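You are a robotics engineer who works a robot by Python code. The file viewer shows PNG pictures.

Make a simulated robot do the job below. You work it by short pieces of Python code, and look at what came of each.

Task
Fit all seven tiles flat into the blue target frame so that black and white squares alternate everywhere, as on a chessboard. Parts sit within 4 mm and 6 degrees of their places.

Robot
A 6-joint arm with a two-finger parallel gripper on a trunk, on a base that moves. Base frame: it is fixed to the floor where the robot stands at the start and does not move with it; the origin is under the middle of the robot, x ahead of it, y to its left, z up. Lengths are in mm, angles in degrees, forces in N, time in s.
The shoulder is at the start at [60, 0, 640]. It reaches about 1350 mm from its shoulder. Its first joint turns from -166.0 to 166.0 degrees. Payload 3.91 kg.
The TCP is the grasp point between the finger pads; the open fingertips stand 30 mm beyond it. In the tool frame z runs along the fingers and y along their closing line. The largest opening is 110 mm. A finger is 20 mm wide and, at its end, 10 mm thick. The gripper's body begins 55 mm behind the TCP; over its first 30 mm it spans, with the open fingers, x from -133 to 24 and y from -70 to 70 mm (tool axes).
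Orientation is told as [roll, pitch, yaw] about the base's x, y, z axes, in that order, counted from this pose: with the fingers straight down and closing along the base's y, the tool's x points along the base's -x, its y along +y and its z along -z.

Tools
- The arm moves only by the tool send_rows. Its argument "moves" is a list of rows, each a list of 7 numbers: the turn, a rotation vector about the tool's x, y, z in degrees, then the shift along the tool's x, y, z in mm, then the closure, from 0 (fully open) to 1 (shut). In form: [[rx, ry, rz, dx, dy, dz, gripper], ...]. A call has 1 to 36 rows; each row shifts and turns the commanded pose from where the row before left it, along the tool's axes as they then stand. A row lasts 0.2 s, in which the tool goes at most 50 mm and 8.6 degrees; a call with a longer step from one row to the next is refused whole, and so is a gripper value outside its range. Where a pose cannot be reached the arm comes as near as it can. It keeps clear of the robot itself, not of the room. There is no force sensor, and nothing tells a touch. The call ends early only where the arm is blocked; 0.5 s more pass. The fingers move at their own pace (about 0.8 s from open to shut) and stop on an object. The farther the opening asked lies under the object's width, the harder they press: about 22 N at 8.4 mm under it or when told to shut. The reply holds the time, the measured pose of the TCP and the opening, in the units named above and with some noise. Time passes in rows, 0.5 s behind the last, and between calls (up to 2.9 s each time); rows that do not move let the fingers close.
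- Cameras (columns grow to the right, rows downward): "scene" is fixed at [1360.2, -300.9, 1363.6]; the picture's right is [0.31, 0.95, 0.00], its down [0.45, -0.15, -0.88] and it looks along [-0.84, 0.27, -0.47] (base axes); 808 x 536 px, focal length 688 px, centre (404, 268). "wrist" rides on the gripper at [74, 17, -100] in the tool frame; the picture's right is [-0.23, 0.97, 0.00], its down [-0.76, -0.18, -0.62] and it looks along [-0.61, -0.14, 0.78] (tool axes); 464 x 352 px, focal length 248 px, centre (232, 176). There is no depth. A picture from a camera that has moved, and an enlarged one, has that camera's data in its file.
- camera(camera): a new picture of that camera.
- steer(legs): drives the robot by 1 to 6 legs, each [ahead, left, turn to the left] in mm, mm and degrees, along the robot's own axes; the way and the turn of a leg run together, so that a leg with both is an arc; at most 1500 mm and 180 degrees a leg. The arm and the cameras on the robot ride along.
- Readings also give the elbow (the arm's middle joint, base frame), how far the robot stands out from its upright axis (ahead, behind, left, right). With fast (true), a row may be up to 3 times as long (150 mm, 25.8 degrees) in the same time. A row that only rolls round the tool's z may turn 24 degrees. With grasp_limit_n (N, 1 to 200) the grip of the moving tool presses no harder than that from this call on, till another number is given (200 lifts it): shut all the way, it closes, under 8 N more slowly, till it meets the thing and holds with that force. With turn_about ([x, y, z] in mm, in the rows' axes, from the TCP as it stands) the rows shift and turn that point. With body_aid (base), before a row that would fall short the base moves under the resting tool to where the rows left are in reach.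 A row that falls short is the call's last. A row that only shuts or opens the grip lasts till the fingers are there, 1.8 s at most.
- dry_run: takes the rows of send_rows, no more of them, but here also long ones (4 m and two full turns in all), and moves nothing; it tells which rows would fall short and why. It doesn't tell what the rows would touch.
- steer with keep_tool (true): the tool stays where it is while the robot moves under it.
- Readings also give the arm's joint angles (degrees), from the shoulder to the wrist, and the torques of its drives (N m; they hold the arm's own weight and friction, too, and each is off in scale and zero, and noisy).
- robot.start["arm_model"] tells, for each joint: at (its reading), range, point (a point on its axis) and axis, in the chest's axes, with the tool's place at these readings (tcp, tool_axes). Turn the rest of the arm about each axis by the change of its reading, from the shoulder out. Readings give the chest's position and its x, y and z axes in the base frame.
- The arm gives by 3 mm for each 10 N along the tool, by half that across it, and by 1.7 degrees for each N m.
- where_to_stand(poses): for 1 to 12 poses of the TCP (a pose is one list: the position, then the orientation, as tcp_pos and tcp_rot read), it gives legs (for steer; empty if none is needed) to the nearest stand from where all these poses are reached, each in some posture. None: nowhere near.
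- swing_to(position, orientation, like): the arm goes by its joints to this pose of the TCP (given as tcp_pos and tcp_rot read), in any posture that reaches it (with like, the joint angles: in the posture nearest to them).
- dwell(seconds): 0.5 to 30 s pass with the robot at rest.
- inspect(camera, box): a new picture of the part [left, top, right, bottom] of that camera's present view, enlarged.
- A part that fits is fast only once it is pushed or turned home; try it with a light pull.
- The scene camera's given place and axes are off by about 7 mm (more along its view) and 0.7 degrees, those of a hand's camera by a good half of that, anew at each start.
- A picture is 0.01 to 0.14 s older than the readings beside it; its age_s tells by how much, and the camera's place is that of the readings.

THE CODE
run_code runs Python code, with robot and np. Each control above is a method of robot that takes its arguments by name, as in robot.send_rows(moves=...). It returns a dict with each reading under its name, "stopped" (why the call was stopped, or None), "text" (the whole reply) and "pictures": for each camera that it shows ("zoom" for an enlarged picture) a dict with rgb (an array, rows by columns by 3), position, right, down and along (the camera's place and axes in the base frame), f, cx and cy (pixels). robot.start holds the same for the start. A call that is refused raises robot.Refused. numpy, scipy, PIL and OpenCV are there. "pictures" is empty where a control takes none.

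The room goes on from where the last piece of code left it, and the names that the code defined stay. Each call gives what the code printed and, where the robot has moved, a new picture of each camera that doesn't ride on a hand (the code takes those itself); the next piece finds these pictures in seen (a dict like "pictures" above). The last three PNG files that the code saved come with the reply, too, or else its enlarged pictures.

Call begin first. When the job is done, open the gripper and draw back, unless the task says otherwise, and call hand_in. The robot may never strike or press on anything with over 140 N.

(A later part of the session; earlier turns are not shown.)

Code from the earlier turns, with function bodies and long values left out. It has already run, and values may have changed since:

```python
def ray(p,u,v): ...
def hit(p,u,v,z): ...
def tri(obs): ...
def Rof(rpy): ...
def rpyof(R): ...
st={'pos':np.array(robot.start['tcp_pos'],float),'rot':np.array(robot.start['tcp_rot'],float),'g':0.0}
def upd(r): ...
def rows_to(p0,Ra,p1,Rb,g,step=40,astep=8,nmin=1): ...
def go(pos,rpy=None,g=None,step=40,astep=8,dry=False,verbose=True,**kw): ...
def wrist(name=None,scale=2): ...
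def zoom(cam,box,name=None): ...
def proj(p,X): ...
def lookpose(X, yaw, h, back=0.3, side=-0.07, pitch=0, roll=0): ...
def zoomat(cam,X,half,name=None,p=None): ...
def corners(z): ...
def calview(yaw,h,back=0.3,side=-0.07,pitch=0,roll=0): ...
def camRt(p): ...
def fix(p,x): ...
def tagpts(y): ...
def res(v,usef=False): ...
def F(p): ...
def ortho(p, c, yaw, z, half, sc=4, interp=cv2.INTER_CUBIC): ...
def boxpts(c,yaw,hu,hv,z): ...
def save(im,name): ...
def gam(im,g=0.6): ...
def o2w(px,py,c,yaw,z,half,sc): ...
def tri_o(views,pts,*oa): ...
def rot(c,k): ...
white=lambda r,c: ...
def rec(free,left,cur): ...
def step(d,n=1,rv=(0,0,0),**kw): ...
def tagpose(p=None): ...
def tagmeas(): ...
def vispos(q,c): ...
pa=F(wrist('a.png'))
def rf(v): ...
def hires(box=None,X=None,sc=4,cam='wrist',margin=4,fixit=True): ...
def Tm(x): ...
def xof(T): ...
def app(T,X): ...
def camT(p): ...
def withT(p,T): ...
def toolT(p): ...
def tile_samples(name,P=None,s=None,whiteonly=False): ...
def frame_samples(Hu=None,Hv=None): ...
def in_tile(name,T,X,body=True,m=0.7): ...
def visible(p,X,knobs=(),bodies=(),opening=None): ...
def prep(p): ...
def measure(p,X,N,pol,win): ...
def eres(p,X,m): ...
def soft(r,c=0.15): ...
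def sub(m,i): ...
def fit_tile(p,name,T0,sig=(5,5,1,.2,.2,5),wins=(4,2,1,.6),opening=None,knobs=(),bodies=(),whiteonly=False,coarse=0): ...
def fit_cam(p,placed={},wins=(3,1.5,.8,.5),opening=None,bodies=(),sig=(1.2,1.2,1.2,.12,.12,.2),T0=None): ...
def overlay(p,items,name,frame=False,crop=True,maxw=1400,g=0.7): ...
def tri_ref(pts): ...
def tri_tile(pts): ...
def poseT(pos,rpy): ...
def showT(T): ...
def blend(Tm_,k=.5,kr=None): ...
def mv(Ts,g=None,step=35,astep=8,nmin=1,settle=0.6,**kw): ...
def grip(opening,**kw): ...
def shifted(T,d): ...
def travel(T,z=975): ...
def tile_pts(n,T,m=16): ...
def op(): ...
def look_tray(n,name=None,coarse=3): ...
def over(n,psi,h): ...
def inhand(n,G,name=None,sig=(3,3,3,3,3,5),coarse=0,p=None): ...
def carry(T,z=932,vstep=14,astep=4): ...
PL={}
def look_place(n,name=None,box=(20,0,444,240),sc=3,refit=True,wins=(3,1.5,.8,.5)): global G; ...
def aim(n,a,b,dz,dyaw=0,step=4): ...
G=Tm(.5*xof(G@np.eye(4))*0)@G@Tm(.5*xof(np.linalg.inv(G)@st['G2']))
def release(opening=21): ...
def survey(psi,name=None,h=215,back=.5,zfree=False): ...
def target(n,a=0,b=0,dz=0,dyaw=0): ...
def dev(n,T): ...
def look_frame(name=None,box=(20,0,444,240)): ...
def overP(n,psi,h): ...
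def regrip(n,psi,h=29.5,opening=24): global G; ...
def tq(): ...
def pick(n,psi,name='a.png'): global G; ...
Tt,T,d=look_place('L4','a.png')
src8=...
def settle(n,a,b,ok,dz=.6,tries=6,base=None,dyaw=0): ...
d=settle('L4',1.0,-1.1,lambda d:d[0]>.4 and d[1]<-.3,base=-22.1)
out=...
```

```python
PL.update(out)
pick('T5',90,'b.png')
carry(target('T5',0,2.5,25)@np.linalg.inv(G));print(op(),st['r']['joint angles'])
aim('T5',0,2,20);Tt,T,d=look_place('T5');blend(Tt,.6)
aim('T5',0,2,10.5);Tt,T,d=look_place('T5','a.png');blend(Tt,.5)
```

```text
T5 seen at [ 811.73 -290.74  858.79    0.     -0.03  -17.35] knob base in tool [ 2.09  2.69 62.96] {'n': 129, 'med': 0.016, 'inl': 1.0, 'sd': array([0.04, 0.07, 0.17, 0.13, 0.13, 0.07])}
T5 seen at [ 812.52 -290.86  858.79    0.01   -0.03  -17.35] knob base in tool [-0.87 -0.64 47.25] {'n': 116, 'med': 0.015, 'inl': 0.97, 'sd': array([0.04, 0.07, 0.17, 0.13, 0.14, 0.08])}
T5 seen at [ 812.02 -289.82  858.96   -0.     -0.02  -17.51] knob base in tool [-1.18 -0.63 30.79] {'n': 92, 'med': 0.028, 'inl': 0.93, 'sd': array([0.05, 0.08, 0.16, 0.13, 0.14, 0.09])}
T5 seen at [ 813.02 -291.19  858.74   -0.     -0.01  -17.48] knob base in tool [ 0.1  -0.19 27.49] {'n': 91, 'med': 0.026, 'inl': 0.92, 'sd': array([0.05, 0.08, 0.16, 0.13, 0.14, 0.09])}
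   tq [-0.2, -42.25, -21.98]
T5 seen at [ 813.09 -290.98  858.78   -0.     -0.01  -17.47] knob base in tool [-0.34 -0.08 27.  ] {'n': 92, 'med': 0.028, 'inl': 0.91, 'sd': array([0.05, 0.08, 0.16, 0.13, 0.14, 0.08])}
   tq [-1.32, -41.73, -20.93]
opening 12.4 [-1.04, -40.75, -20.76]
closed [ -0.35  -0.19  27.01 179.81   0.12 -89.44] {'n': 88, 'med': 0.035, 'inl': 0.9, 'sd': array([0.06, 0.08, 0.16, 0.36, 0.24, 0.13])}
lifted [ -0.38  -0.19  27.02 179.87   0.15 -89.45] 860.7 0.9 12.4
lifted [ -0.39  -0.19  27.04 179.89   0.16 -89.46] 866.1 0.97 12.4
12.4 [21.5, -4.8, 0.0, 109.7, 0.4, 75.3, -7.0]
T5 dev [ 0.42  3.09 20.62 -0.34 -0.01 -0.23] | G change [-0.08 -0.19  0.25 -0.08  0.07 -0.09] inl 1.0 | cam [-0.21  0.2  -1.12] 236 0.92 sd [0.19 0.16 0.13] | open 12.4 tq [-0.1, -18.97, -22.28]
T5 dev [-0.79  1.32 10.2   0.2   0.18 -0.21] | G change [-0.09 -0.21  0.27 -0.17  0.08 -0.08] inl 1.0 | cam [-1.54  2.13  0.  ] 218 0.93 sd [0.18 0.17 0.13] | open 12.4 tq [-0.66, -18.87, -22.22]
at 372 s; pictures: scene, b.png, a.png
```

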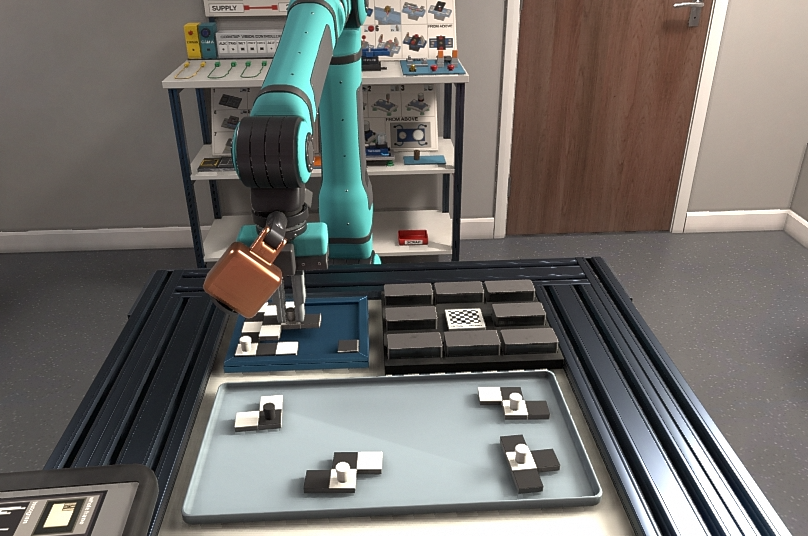

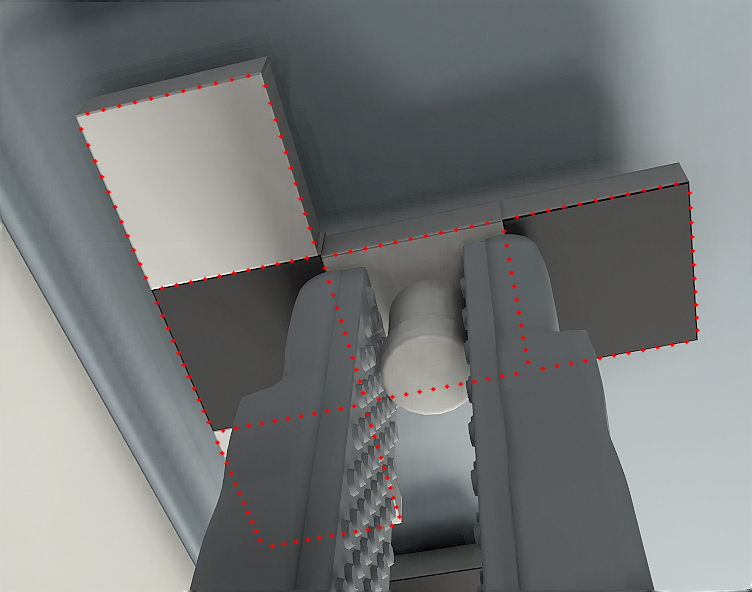

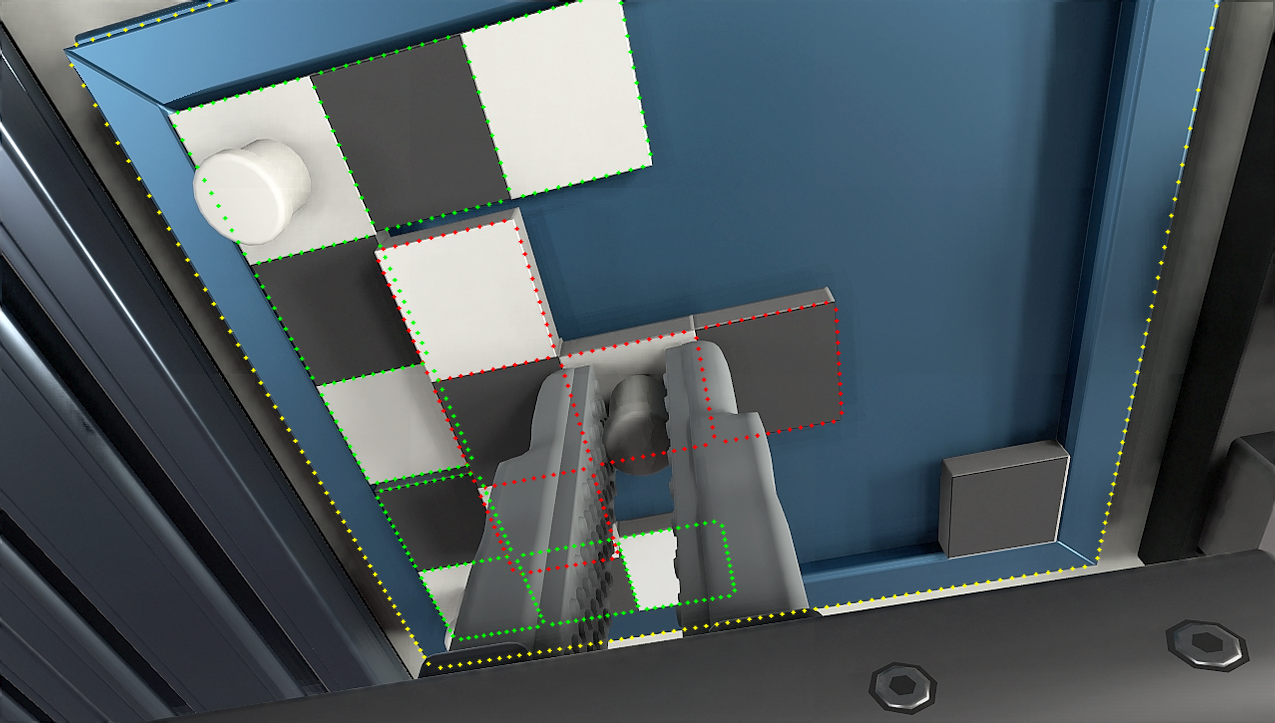

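```python
aim('T5',0,1.5,5.5,step=2);Tt,T,d=look_place('T5');blend(Tt,.4)
assert d[2]<7.2
aim('T5',0,1,1.5,step=2);Tt,T,d=look_place('T5');blend(Tt,.4)
assert d[2]<3.2
d=settle('T5',0,-1.4,lambda d:abs(d[0])<.5 and d[1]<-.7 and abs(d[5])<.4,base=-22.2)
if d is not None:
    PL['T5']=target('T5',d[0],d[1],0,d[5]);release();q,out=survey(-90,'a.png')
```

```text
T5 dev [-0.73  1.75  5.82  0.04  0.02 -0.25] | G change [-0.05 -0.18  0.26 -0.08 -0.03 -0.13] inl 0.92 | cam [-0.29 -0.62 -1.46] 221 0.94 sd [0.17 0.16 0.12] | open 12.4 tq [-0.62, -18.52, -22.14]
T5 dev [-0.77  1.1   2.7   0.21  0.23 -0.26] | G change [-0.08 -0.2   0.26 -0.17  0.08 -0.09] inl 1.0 | cam [-0.47  0.61 -0.92] 218 0.95 sd [0.16 0.15 0.1 ] | open 12.4 tq [-0.11, -19.39, -21.89]
T5 dev [-0.87 -1.11  1.24  0.3   0.22 -0.18] | G change [-0.09 -0.19  0.24 -0.16  0.16 -0.05] inl 1.0 | cam [0.72 0.14 1.34] 219 0.94 sd [0.15 0.15 0.1 ] | open 12.4 tq [-0.72, -19.46, -21.78]
T5 dev [ 0.   -1.21  1.41  0.12  0.56 -0.01] | G change [-0.09 -0.24  0.23 -0.33  0.18 -0.2 ] inl 1.0 | cam [-0.24  0.75  0.08] 211 0.92 sd [0.15 0.15 0.1 ] | open 12.4 tq [0.99, -19.26, -21.42]
T5 dev [-0.02 -1.2   1.26  0.04  0.56 -0.01] | G change [-0.09 -0.25  0.24 -0.34  0.21 -0.21] inl 1.0 | cam [-0.21  0.77  0.09] 211 0.93 sd [0.15 0.15 0.09] | open 12.4 tq [0.34, -19.42, -21.72]
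open 20.7 [-0.43, -19.44, -21.58]
cam {'x': array([ 0.1 ,  0.24,  0.96,  0.01, -0.02,  0.05]), 'n': 135, 'med': 0.011, 'inl': 1.0, 'sd': array([0.27, 0.42, 0.14, 0.07, 0.06, 0.03])}
V5 free [-0.78 -0.26  0.09  0.23  0.11 -0.1 ] flat [-0.78 -0.39  0.01] 124 0.97 0.026
L4 free [ 0.72 -0.29  0.21  0.06 -0.07  0.01] flat [ 0.76 -0.44  0.02] 67 1.0 0.013
T5 free [ 0.01 -1.06  0.18  0.09  0.03 -0.06] flat [-0.   -1.15 -0.05] 124 1.0 0.022
at 395 s; pictures: scene, a.png
```

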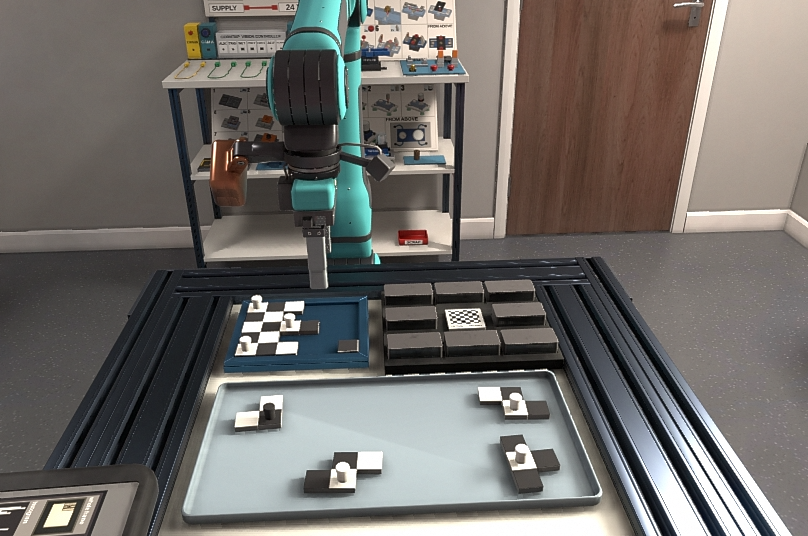

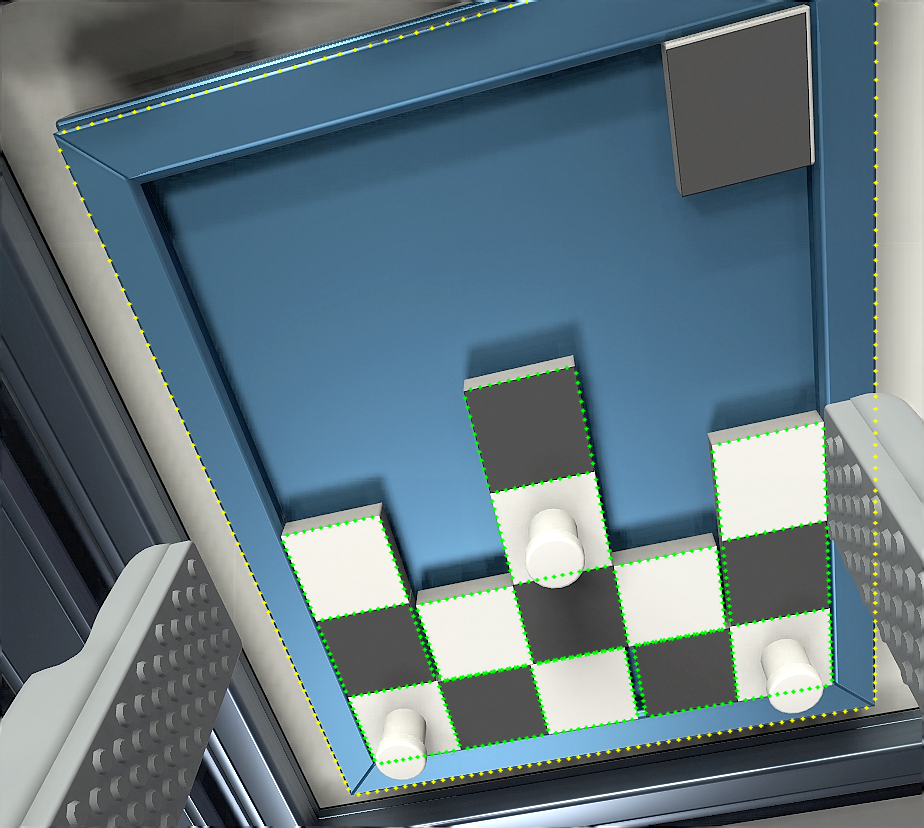

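```python
PL.update(out)
pick('Z4',40,'b.png')
carry(target('Z4',.3,-.2,25)@np.linalg.inv(G));print(op(),st['r']['joint angles'])
aim('Z4',.3,-.2,20);Tt,T,d=look_place('Z4');blend(Tt,.6)
G=st['G2']
aim('Z4',.3,-.2,13);Tt,T,d=look_place('Z4');blend(Tt,.45)
aim('Z4',.3,-.2,10);Tt,T,d=look_place('Z4','a.png');blend(Tt,.35)
```

```text
Z4 seen at [808.57  14.3  859.82   0.01  -0.01 -18.48] knob base in tool [ 1.08 -0.38 63.09] {'n': 112, 'med': 0.015, 'inl': 1.0, 'sd': array([0.07, 0.06, 0.23, 0.14, 0.14, 0.08])}
Z4 seen at [807.93  13.99 858.56   0.     0.   -18.43] knob base in tool [-0.43  0.72 48.02] {'n': 93, 'med': 0.013, 'inl': 1.0, 'sd': array([0.08, 0.06, 0.23, 0.15, 0.14, 0.11])}
Z4 seen at [807.7   14.32 859.76   0.01  -0.02 -18.45] knob base in tool [-0.8  -0.23 30.56] {'n': 78, 'med': 0.01, 'inl': 1.0, 'sd': array([0.09, 0.08, 0.23, 0.15, 0.14, 0.13])}
Z4 seen at [807.9   12.85 860.42   0.    -0.01 -18.45] knob base in tool [-0.42  0.6  27.15] {'n': 77, 'med': 0.01, 'inl': 1.0, 'sd': array([0.09, 0.08, 0.23, 0.15, 0.14, 0.14])}
   tq [-0.79, -37.63, -21.85]
opening 12.6 [-0.58, -37.52, -22.35]
closed [  -0.4    -0.16   27.16  179.87   -0.02 -139.35] {'n': 79, 'med': 0.01, 'inl': 1.0, 'sd': array([0.08, 0.08, 0.23, 0.31, 0.39, 0.13])}
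lifted [  -0.4    -0.16   27.16  179.9     0.01 -139.36] 863.3 1.0 12.6
lifted [  -0.4    -0.16   27.15  179.9     0.04 -139.35] 866.9 1.0 12.6
12.6 [19.1, -2.6, 0.0, 107.6, 0.5, 75.2, 135.6]
Z4 dev [-1.67  0.81 19.53 -0.06 -0.01 -0.37] | G change [-0.04 -0.09  0.12  0.06  0.12  0.04] inl 1.0 | cam [-0.41  0.01  0.13] 217 0.89 sd [0.2  0.18 0.15] | open 12.6 tq [-0.76, -20.88, -22.09]
Z4 dev [-0.94 -0.96 12.61  0.    0.03  0.16] | G change [-0.02 -0.01  0.02  0.01  0.09  0.01] inl 1.0 | cam [-1.41  0.25 -0.5 ] 197 0.84 sd [0.19 0.2  0.15] | open 12.6 tq [-0.58, -21.24, -21.83]
Z4 dev [ 0.21 -0.53  9.74  0.01 -0.05  0.21] | G change [-0.02 -0.01  0.03  0.01  0.09  0.  ] inl 1.0 | cam [-1.06 -0.67 -0.19] 184 0.84 sd [0.21 0.21 0.16] | open 12.6 tq [-0.52, -20.98, -21.97]
at 433 s; pictures: scene, b.png, a.png
```

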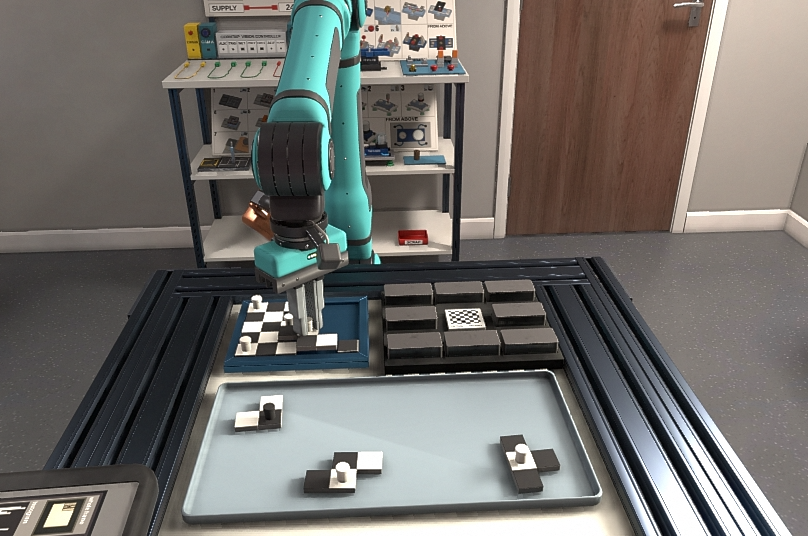

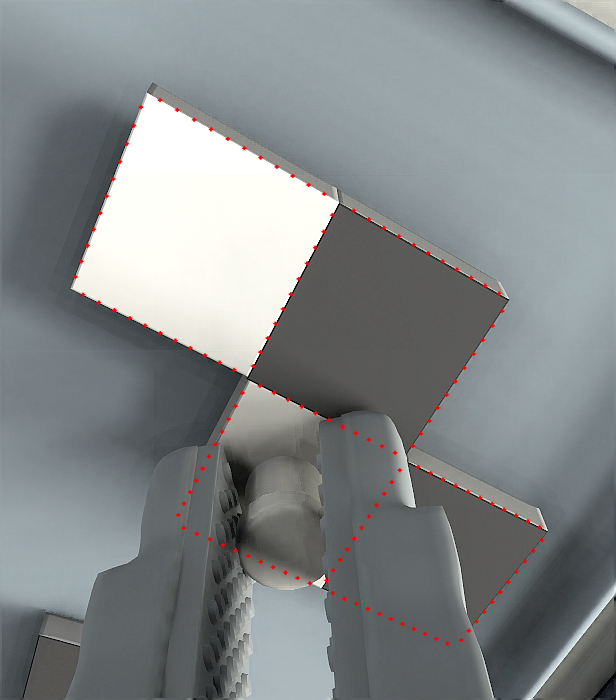

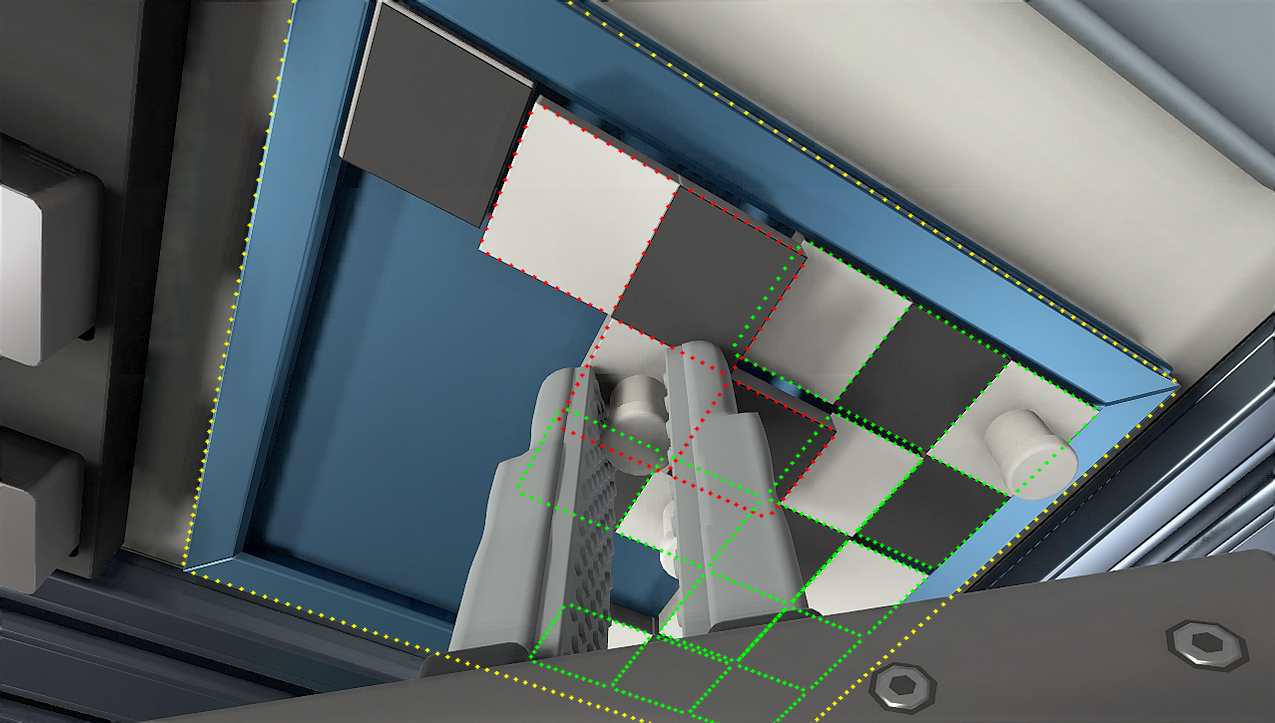

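```python
aim('Z4',.3,-.2,6.3,step=2);Tt,T,d=look_place('Z4','a.png')
if d[2]<7.3 and tq()[2]<-21:
    blend(Tt,.3)
    aim('Z4',.2,-.3,3.5,step=2);Tt,T,d=look_place('Z4','a.png')
```

```text
Z4 dev [ 0.29  0.16  6.93 -0.01  0.02  0.18] | G change [-0.01 -0.01  0.02  0.01  0.06  0.  ] inl 1.0 | cam [-0.    0.45 -0.05] 181 0.83 sd [0.2  0.21 0.16] | open 12.6 tq [-0.3, -21.31, -22.05]
Z4 dev [ 0.42 -0.3   2.81 -0.41 -0.33  0.39] | G change [-0.19  0.06  0.43  0.45  0.36  0.18] inl 1.0 | cam [-0.68  0.52 -0.9 ] 177 0.82 sd [0.2  0.22 0.16] | open 12.6 tq [-0.13, -21.61, -21.91]
at 436 s; pictures: scene, a.png
```

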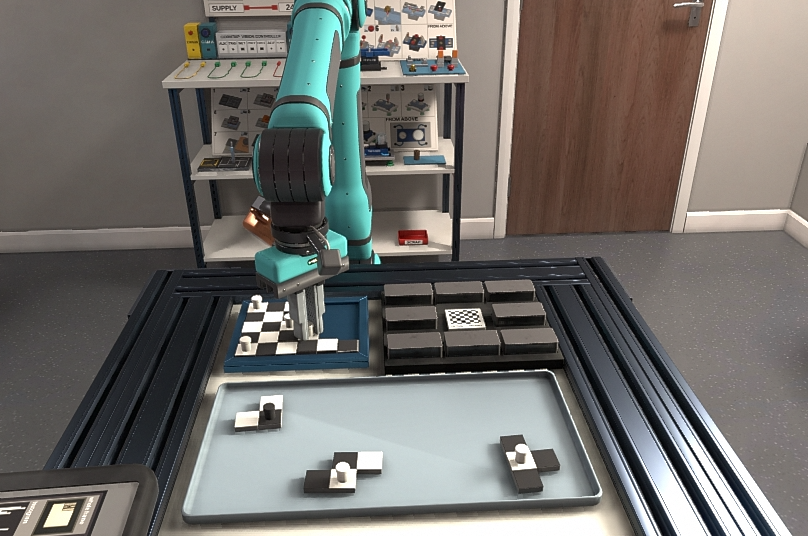

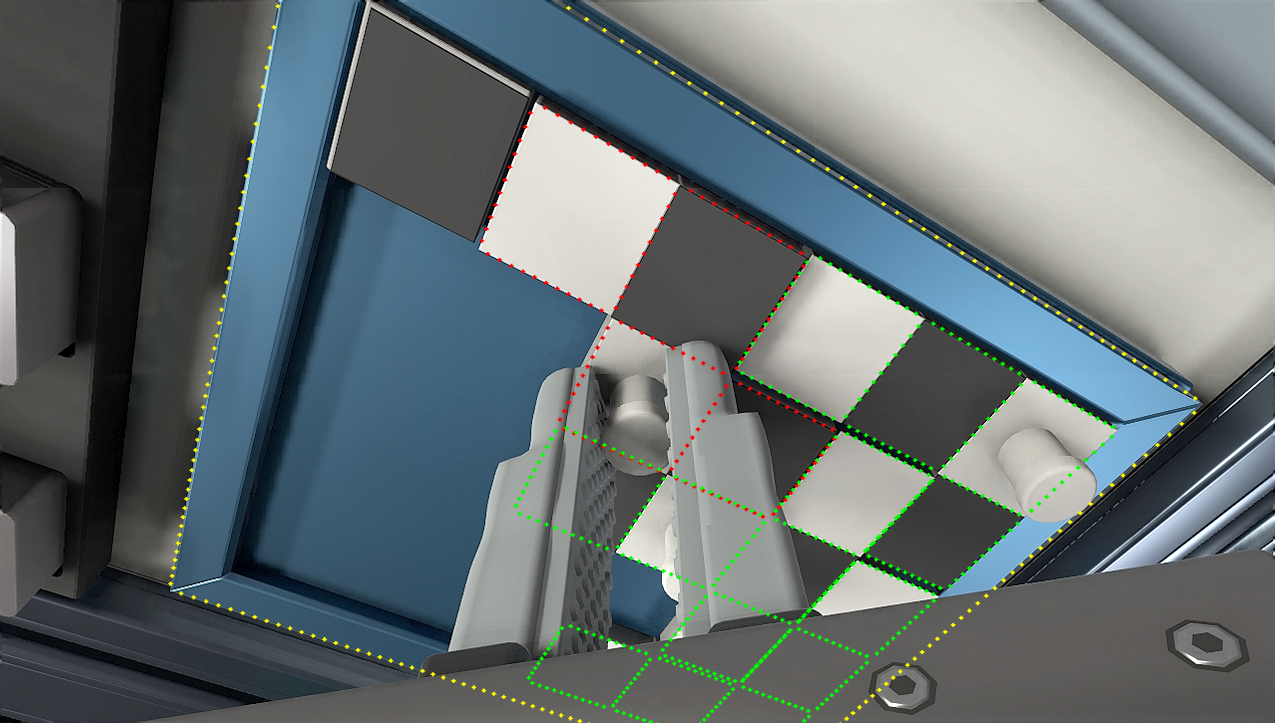

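```python
d=settle('Z4',.8,-1.1,lambda d:d[0]>.25 and d[1]<-.5 and abs(d[5])<.5,base=-22.0)
if d is not None:
    PL['Z4']=target('Z4',d[0],d[1],0,d[5]);release();q,out=survey(-90,'a.png')
```

```text
Z4 dev [ 1.37 -1.1   1.57 -0.55 -0.17  1.46] | G change [-1.09  0.62  1.64  0.57  0.26  1.29] inl 0.55 | cam [-1.35 -0.18 -0.74] 174 0.83 sd [0.19 0.21 0.15] | open 12.6 tq [0.11, -21.2, -21.76]
Z4 dev [ 1.08 -1.66  0.56 -0.24  0.08  1.04] | G change [-0.83  0.5   0.68  0.3  -0.02  1.3 ] inl 0.63 | cam [-0.23  0.65  0.58] 175 0.83 sd [0.19 0.21 0.14] | open 12.6 tq [-0.29, -20.12, -20.98]
Z4 dev [ 0.4  -0.94  1.75 -0.19  0.23 -0.25] | G change [-0.03  0.    0.12  0.25 -0.08  0.08] inl 1.0 | cam [-0.03 -0.12 -0.09] 183 0.84 sd [0.18 0.21 0.14] | open 12.6 tq [-0.29, -21.53, -21.74]
Z4 dev [ 1.34 -0.99  1.96 -0.25 -0.62  1.55] | G change [-1.    0.6   1.15  0.29  0.31  1.35] inl 0.62 | cam [-1.04  0.98 -0.58] 172 0.83 sd [0.2  0.22 0.15] | open 12.6 tq [-0.69, -21.15, -21.75]
Z4 dev [ 0.69 -1.48  0.99 -0.05 -0.13  0.21] | G change [ 0.01 -0.03  0.08  0.17 -0.08  0.03] inl 1.0 | cam [ 0.37  0.2  -1.24] 170 0.85 sd [0.2  0.22 0.16] | open 12.6 tq [0.43, -19.8, -22.31]
open 20.6 [-0.24, -20.87, -21.62]
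cam {'x': array([ 1.05,  0.1 ,  0.18, -0.09, -0.  ,  0.01]), 'n': 138, 'med': 0.015, 'inl': 1.0, 'sd': array([0.27, 0.39, 0.14, 0.07, 0.06, 0.03])}
V5 free [-0.78 -0.35  0.03  0.31  0.12 -0.13] flat [-0.78 -0.48  0.01] 124 0.97 0.02
L4 free [ 0.75 -0.56 -0.05  0.2  -0.11 -0.  ] flat [ 0.74 -0.6  -0.03] 69 1.0 0.009
T5 free [ 0.03 -1.17  0.22  0.2   0.01 -0.1 ] flat [ 0.02 -1.26 -0.09] 125 1.0 0.019
Z4 free [ 0.52 -1.18  0.16  0.1  -0.12  0.12] flat [ 0.54 -1.24  0.07] 82 1.0 0.015
at 459 s; pictures: scene, a.png
```

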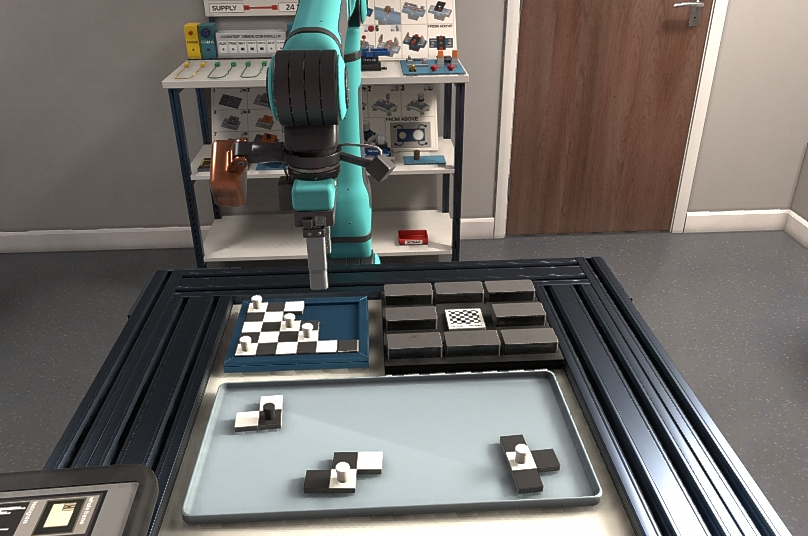

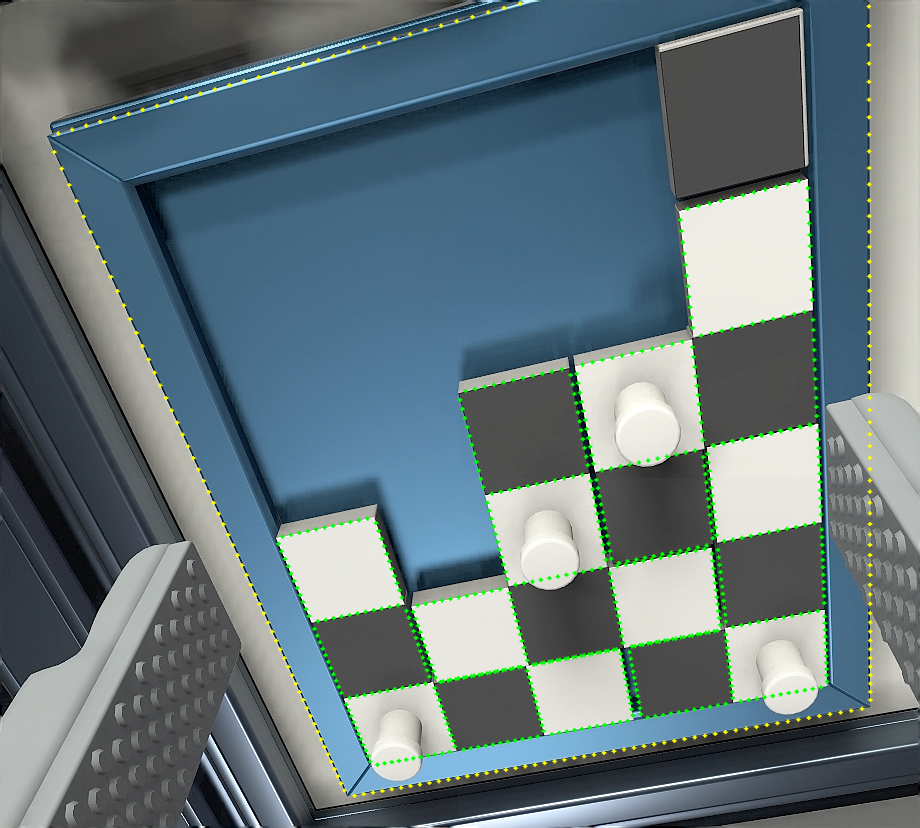

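```python
PL.update(out)
print('round base beyond the tray at',hit(pa,450,135,865).round(),'rail',hit(pa,400,105,865).round())
src9=r'''
def look_place(n,name=None,box=(20,0,444,240),sc=3,near=None,wins=(3,1.5,.8,.5)):
    global G
    p=hires(box=box,sc=sc)
    Tt=toolT(p)
    if near is None: near=dev(n,Tt@G)[2]<8
    if near: T,info=fit_tile(p,n,Tt@G,sig=(.3,.3,.3,.3,.3,.5),opening=op(),wins=(.45,.35))
    else: T,info=fit_tile(p,n,Tt@G,sig=(1,1,1,.7,.7,2),opening=op(),wins=(1.,.6,.4))
    G2=np.linalg.inv(Tt)@T
    q,ci=fit_cam(p,PL,opening=op(),bodies=[(n,Tt@G2)],wins=wins)
    Tt=toolT(q);T=Tt@G2;d=dev(n,T)
    print(n,'dev',d.round(2),'| G change',xof(np.linalg.inv(G)@G2).round(2),'n',info['n'],info['inl'],'| cam',ci['x'][:3],ci['n'],ci['inl'],'| open',op(),'tq',tq())
    if name: overlay(q,[(n,T,(255,0,0))]+[(m,Tp,(0,255,0)) for m,Tp in PL.items()],name,frame=True)
    st['q']=q;st['G2']=G2
    return Tt,T,d
def hover(n,a,b):
    global G
    carry(target(n,a,b,25)@np.linalg.inv(G));print(op(),st['r']['joint angles'])
    aim(n,a,b,21);Tt,T,d=look_place(n);blend(Tt,.6)
    if np.abs(xof(np.linalg.inv(G)@st['G2'])).max()<.8: G=st['G2']
    aim(n,a,b,13);Tt,T,d=look_place(n);blend(Tt,.45)
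    aim(n,a,b,10);Tt,T,d=look_place(n,'a.png');blend(Tt,.35)
'''
open('lib9.py','w').write(src9);exec(src9)
pick('S4',-50,'b.png')
hover('S4',-.2,1.5)
```

```text
round base beyond the tray at [1161. -227.  865.] rail [1044. -238.  865.]
S4 seen at [ 852.37 -200.57  860.01   -0.03    0.04  -18.53] knob base in tool [-1.41 -2.05 62.59] {'n': 108, 'med': 0.016, 'inl': 1.0, 'sd': array([0.04, 0.08, 0.24, 0.14, 0.14, 0.09])}
S4 seen at [ 853.24 -201.23  858.78   -0.03    0.03  -18.43] knob base in tool [-0.41  2.24 47.21] {'n': 99, 'med': 0.014, 'inl': 1.0, 'sd': array([0.04, 0.08, 0.22, 0.14, 0.14, 0.09])}
S4 seen at [ 853.59 -199.75  859.66   -0.02    0.02  -18.48] knob base in tool [ 0.15  1.65 31.02] {'n': 87, 'med': 0.007, 'inl': 1.0, 'sd': array([0.04, 0.09, 0.2 , 0.14, 0.14, 0.09])}
S4 seen at [ 852.84 -200.83  860.41   -0.03    0.02  -18.53] knob base in tool [-0.17  0.08 26.96] {'n': 86, 'med': 0.01, 'inl': 1.0, 'sd': array([0.05, 0.09, 0.21, 0.14, 0.14, 0.1 ])}
   tq [-0.1, -43.75, -22.05]
opening 12.8 [-0.12, -42.18, -20.82]
closed [  0.25  -0.16  27.24 179.93  -0.13 130.39] {'n': 79, 'med': 0.009, 'inl': 1.0, 'sd': array([0.05, 0.12, 0.24, 0.35, 0.35, 0.12])}
lifted [  0.23  -0.18  27.32 179.81  -0.17 130.39] 861.6 1.0 12.8
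lifted [  0.21  -0.19  27.38 179.74  -0.19 130.38] 866.8 1.0 12.8
12.8 [18.8, -7.7, 0.0, 112.4, -0.2, 75.1, 46.5]
S4 dev [ 0.72  0.21 21.84  0.05  0.32  0.32] | G change [0.05 0.07 0.02 0.06 0.09 0.07] n 72 1.0 | cam [-0.38 -0.3   0.64] 250 0.84 | open 12.8 tq [-0.38, -15.64, -22.08]
S4 dev [ 0.84  1.67 13.23  0.14 -0.13 -0.26] | G change [-0.06  0.01  0.15  0.07 -0.01 -0.09] n 79 0.91 | cam [-0.48  0.4  -0.68] 239 0.84 | open 12.8 tq [-0.63, -16.85, -22.03]
S4 dev [-0.77  1.57  9.58  0.06 -0.12 -0.22] | G change [-0.04 -0.    0.1   0.05  0.02 -0.07] n 68 1.0 | cam [ 1.8  -1.12 -1.95] 226 0.83 | open 12.8 tq [-0.32, -15.98, -21.73]
at 489 s; pictures: scene, b.png, a.png
```

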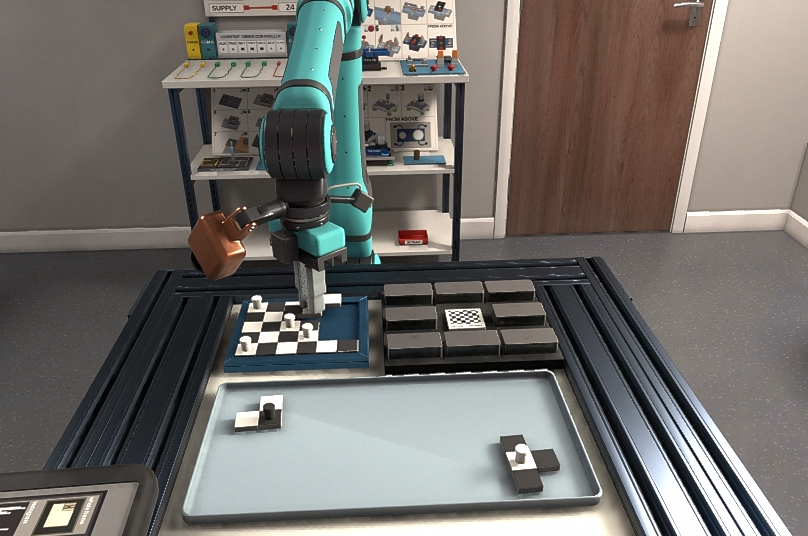

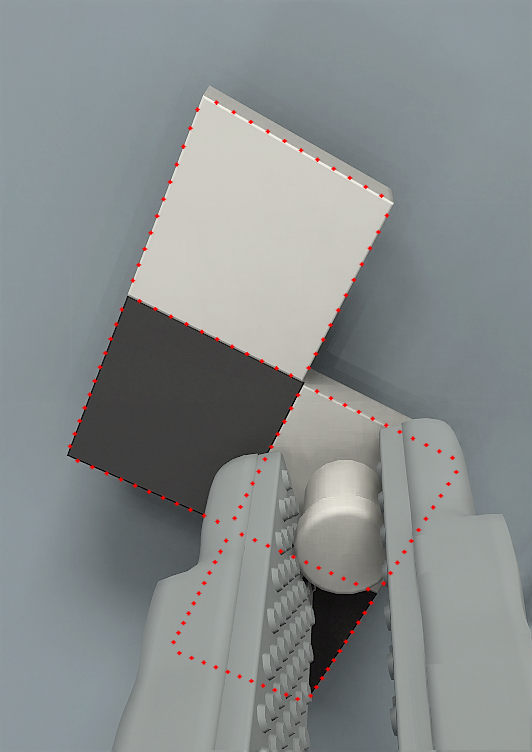

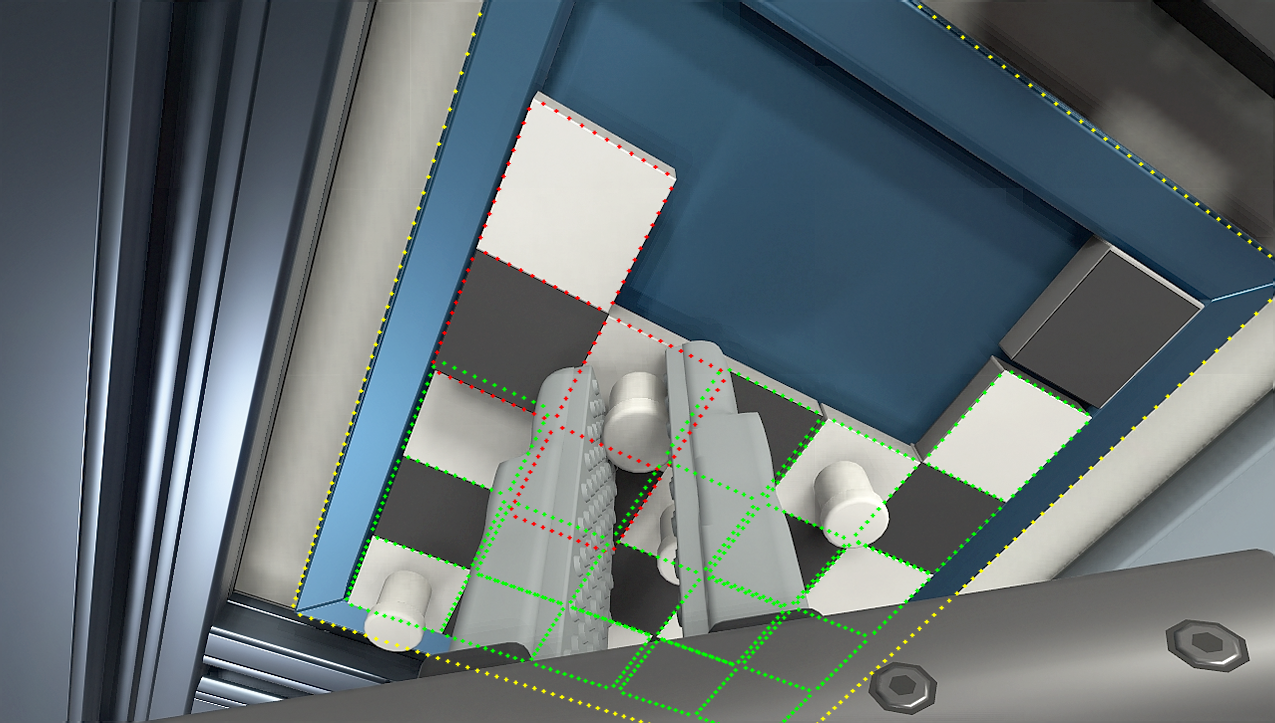

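```python
aim('S4',-.3,1,6,step=2);Tt,T,d=look_place('S4')
assert d[2]<7.4 and tq()[2]<-21
blend(Tt,.3)
aim('S4',-.2,.5,2.5,step=2);Tt,T,d=look_place('S4')
assert d[2]<4.2
blend(Tt,.3)
d=settle('S4',-.8,-1.2,lambda d:d[0]<-.3 and d[1]<-.6 and abs(d[5])<.5,base=-22.0)
if d is not None:
    PL['S4']=target('S4',d[0],d[1],0,d[5]);release();q,out=survey(-90,'a.png')
```

```text
S4 dev [-0.76  1.34  5.83  0.06 -0.11 -0.19] | G change [-0.03 -0.01  0.05  0.01  0.02 -0.05] n 68 1.0 | cam [ 0.15 -0.8  -0.61] 221 0.81 | open 12.8 tq [-0.77, -16.31, -22.19]
S4 dev [ 0.19  1.13  2.37  0.07 -0.06  0.29] | G change [-0.02 -0.01  0.04  0.05 -0.   -0.03] n 60 1.0 | cam [ 0.07 -0.89 -0.74] 224 0.82 | open 12.8 tq [-0.26, -16.56, -21.89]
S4 dev [-0.33 -0.61  0.92  0.08 -0.14  0.09] | G change [ 0.02  0.01  0.12 -0.07  0.05 -0.11] n 68 0.88 | cam [-0.45  0.5  -0.7 ] 214 0.79 | open 12.8 tq [0.03, -16.78, -20.36]
S4 dev [-0.36 -0.86  1.39  0.16 -0.02  0.08] | G change [ 0.14  0.03  0.03  0.   -0.16 -0.15] n 68 1.0 | cam [-0.37  0.45  0.07] 212 0.79 | open 12.8 tq [-0.2, -17.08, -20.33]
S4 dev [-0.39 -1.09  0.35 -0.    0.11  0.09] | G change [ 0.15  0.03  0.11 -0.12 -0.06 -0.14] n 68 1.0 | cam [0.49 1.02 0.51] 216 0.78 | open 12.8 tq [-0.52, -17.09, -19.23]
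S4 dev [-0.4  -0.47  0.76 -0.39 -0.05 -0.01] | G change [ 0.23  0.04  0.11 -0.16 -0.08  0.03] n 68 0.87 | cam [-0.09 -0.95 -1.07] 209 0.81 | open 12.8 tq [-0.2, -17.12, -19.55]
S4 dev [-0.4  -0.78  0.38 -0.32  0.   -0.  ] | G change [ 0.21  0.05  0.12 -0.15 -0.04  0.05] n 68 0.87 | cam [-0.14 -0.99 -1.08] 208 0.8 | open 12.8 tq [-0.2, -16.18, -18.18]
S4 dev [-0.37 -0.1   0.59 -0.26  0.    0.02] | G change [ 0.2   0.04  0.05 -0.05 -0.14  0.06] n 61 1.0 | cam [ 0.49 -0.12 -0.48] 219 0.81 | open 12.8 tq [-0.63, -16.76, -22.02]
not settled
at 505 s; pictures: scene, 1652_zoom.png, 1653_zoom.png, 1654_zoom.png
```

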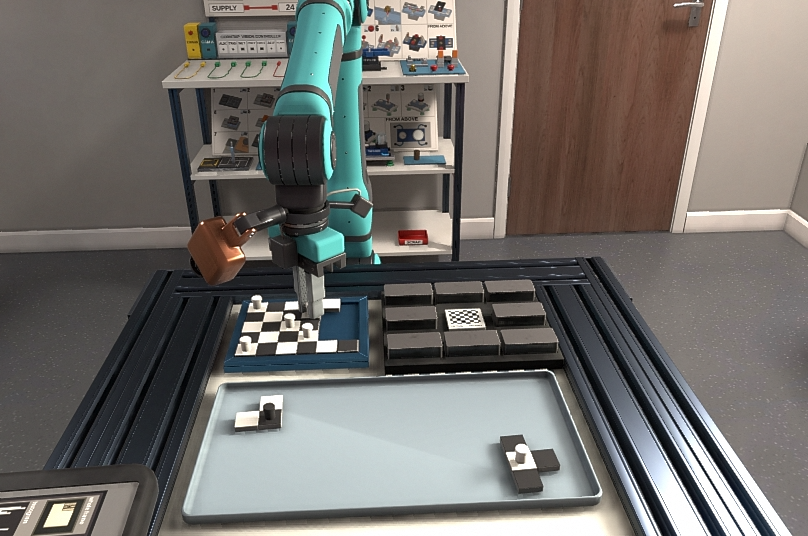

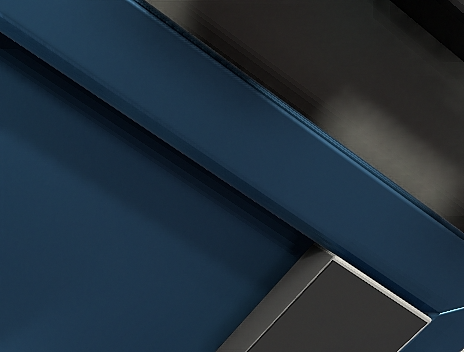

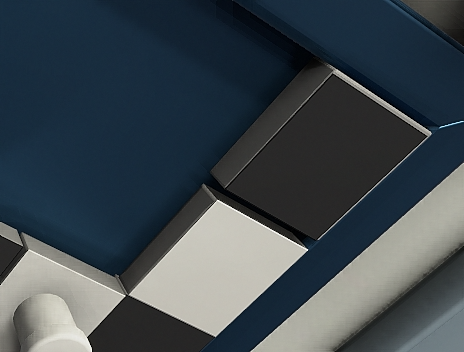

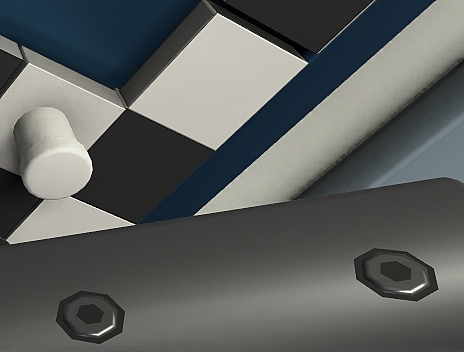

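```python
Tt,T,d=look_place('S4');blend(Tt,.6)
d=settle('S4',-.1,-1.1,lambda d:d[0]<.1 and d[1]<-.55 and abs(d[5])<.5 and d[2]>.3,base=-21.6,dz=.8)
if d is not None:
    PL['S4']=target('S4',d[0],d[1],0,d[5]);release();q,out=survey(-90,'a.png')
```

```text
S4 dev [-0.46 -0.3   2.15 -0.15  0.06 -0.21] | G change [ 0.12 -0.04 -0.11  0.11 -0.11 -0.15] n 60 1.0 | cam [-0.12  0.65 -0.3 ] 211 0.82 | open 12.8 tq [-0.9, -16.08, -22.21]
S4 dev [-0.41 -1.44  0.55  0.21 -0.6   0.01] | G change [ 0.23  0.06 -0.03  0.05 -0.25  0.07] n 68 1.0 | cam [ 0.34 -0.23 -1.02] 210 0.77 | open 12.8 tq [-0.14, -17.2, -20.03]
S4 dev [-0.41 -0.73  1.04  0.   -0.15  0.07] | G change [ 0.28  0.04  0.13 -0.21 -0.05  0.15] n 67 0.96 | cam [ 0.79 -0.06 -0.26] 218 0.76 | open 12.8 tq [-0.59, -16.55, -21.75]
open 20.6 [-0.7, -16.13, -21.65]
cam {'x': array([-0.63,  0.46,  0.83, -0.01,  0.09,  0.1 ]), 'n': 136, 'med': 0.012, 'inl': 1.0, 'sd': array([0.27, 0.4 , 0.14, 0.07, 0.06, 0.03])}
V5 free [-0.8  -0.33 -0.    0.3   0.1  -0.11] flat [-0.79 -0.44  0.02] 124 0.97 0.018
L4 free [ 0.75 -0.49 -0.02  0.12 -0.14  0.02] flat [ 0.74 -0.52  0.01] 67 1.0 0.011
T5 free [-0.01 -1.09  0.26  0.19 -0.02 -0.04] flat [-0.02 -1.21 -0.05] 125 1.0 0.017
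Z4 free [ 0.49 -1.11  0.1   0.06 -0.12  0.14] flat [ 0.5  -1.14  0.1 ] 82 1.0 0.015
S4 free [-0.76 -0.59 -0.   -0.09  0.17 -0.14] flat [-0.77 -0.59 -0.11] 82 1.0 0.011
at 519 s; pictures: scene, a.png
```

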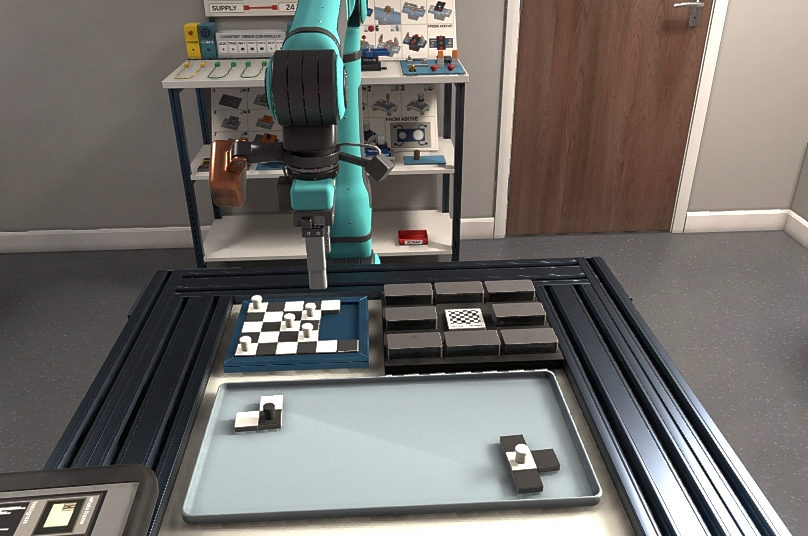

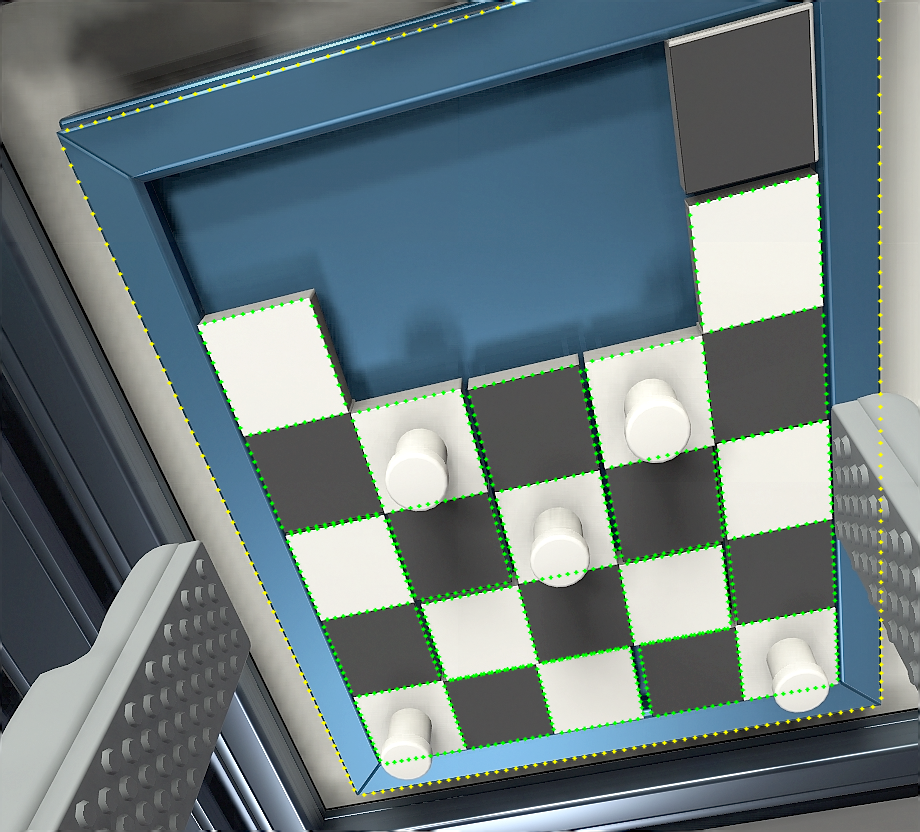

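```python
PL.update(out)
pick('T4',-90,'b.png')
hover('T4',1.5,0)
```

```text
T4 seen at [889.27 -17.91 859.24   0.    -0.04 -11.52] knob base in tool [-0.31 -0.1  61.13] {'n': 114, 'med': 0.027, 'inl': 1.0, 'sd': array([0.04, 0.08, 0.2 , 0.15, 0.13, 0.09])}
T4 seen at [887.23 -18.85 860.47   0.02   0.   -11.54] knob base in tool [-0.02 -0.79 47.65] {'n': 99, 'med': 0.018, 'inl': 1.0, 'sd': array([0.05, 0.08, 0.19, 0.15, 0.13, 0.09])}
T4 seen at [886.96 -17.93 859.5    0.02  -0.   -11.51] knob base in tool [ 1.68 -0.04 29.97] {'n': 86, 'med': 0.023, 'inl': 1.0, 'sd': array([0.05, 0.08, 0.19, 0.15, 0.13, 0.1 ])}
T4 seen at [888.39 -17.71 859.85   0.02  -0.03 -11.52] knob base in tool [ 0.33 -0.18 26.78] {'n': 83, 'med': 0.022, 'inl': 1.0, 'sd': array([0.05, 0.08, 0.19, 0.15, 0.13, 0.1 ])}
   tq [-0.49, -44.26, -21.1]
opening 12.7 [-1.03, -42.44, -20.56]
closed [   0.51   -0.17   26.84 -179.93    0.16   90.06] {'n': 88, 'med': 0.025, 'inl': 1.0, 'sd': array([0.05, 0.09, 0.17, 0.38, 0.22, 0.11])}
lifted [   0.53   -0.17   26.84 -179.72    0.21   90.06] 861.5 1.0 12.7
lifted [   0.53   -0.17   26.85 -179.64    0.19   90.08] 866.3 1.0 12.7
12.7 [13.3, -7.8, 0.0, 112.5, 0.0, 74.9, -87.5]
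T4 dev [ 1.29  0.56 21.24 -0.46 -0.01  0.05] | G change [ 0.01  0.    0.03  0.09  0.09 -0.01] n 79 1.0 | cam [-0.43  0.5  -0.34] 268 0.98 | open 12.7 tq [0.03, -16.29, -21.95]
T4 dev [ 0.79  0.28 12.95  0.04  0.31  0.14] | G change [ 0.03  0.04  0.09  0.04 -0.27  0.1 ] n 78 0.96 | cam [ 0.82  0.21 -0.71] 259 1.0 | open 12.7 tq [-0.43, -16.96, -22.06]
T4 dev [ 0.76 -0.68  9.56  0.18  0.2   0.12] | G change [-0.04 -0.01  0.   -0.08 -0.17  0.06] n 67 1.0 | cam [-0.37 -0.27  0.04] 267 1.0 | open 12.7 tq [-0.22, -16.96, -22.06]
at 555 s; pictures: scene, b.png, a.png
```

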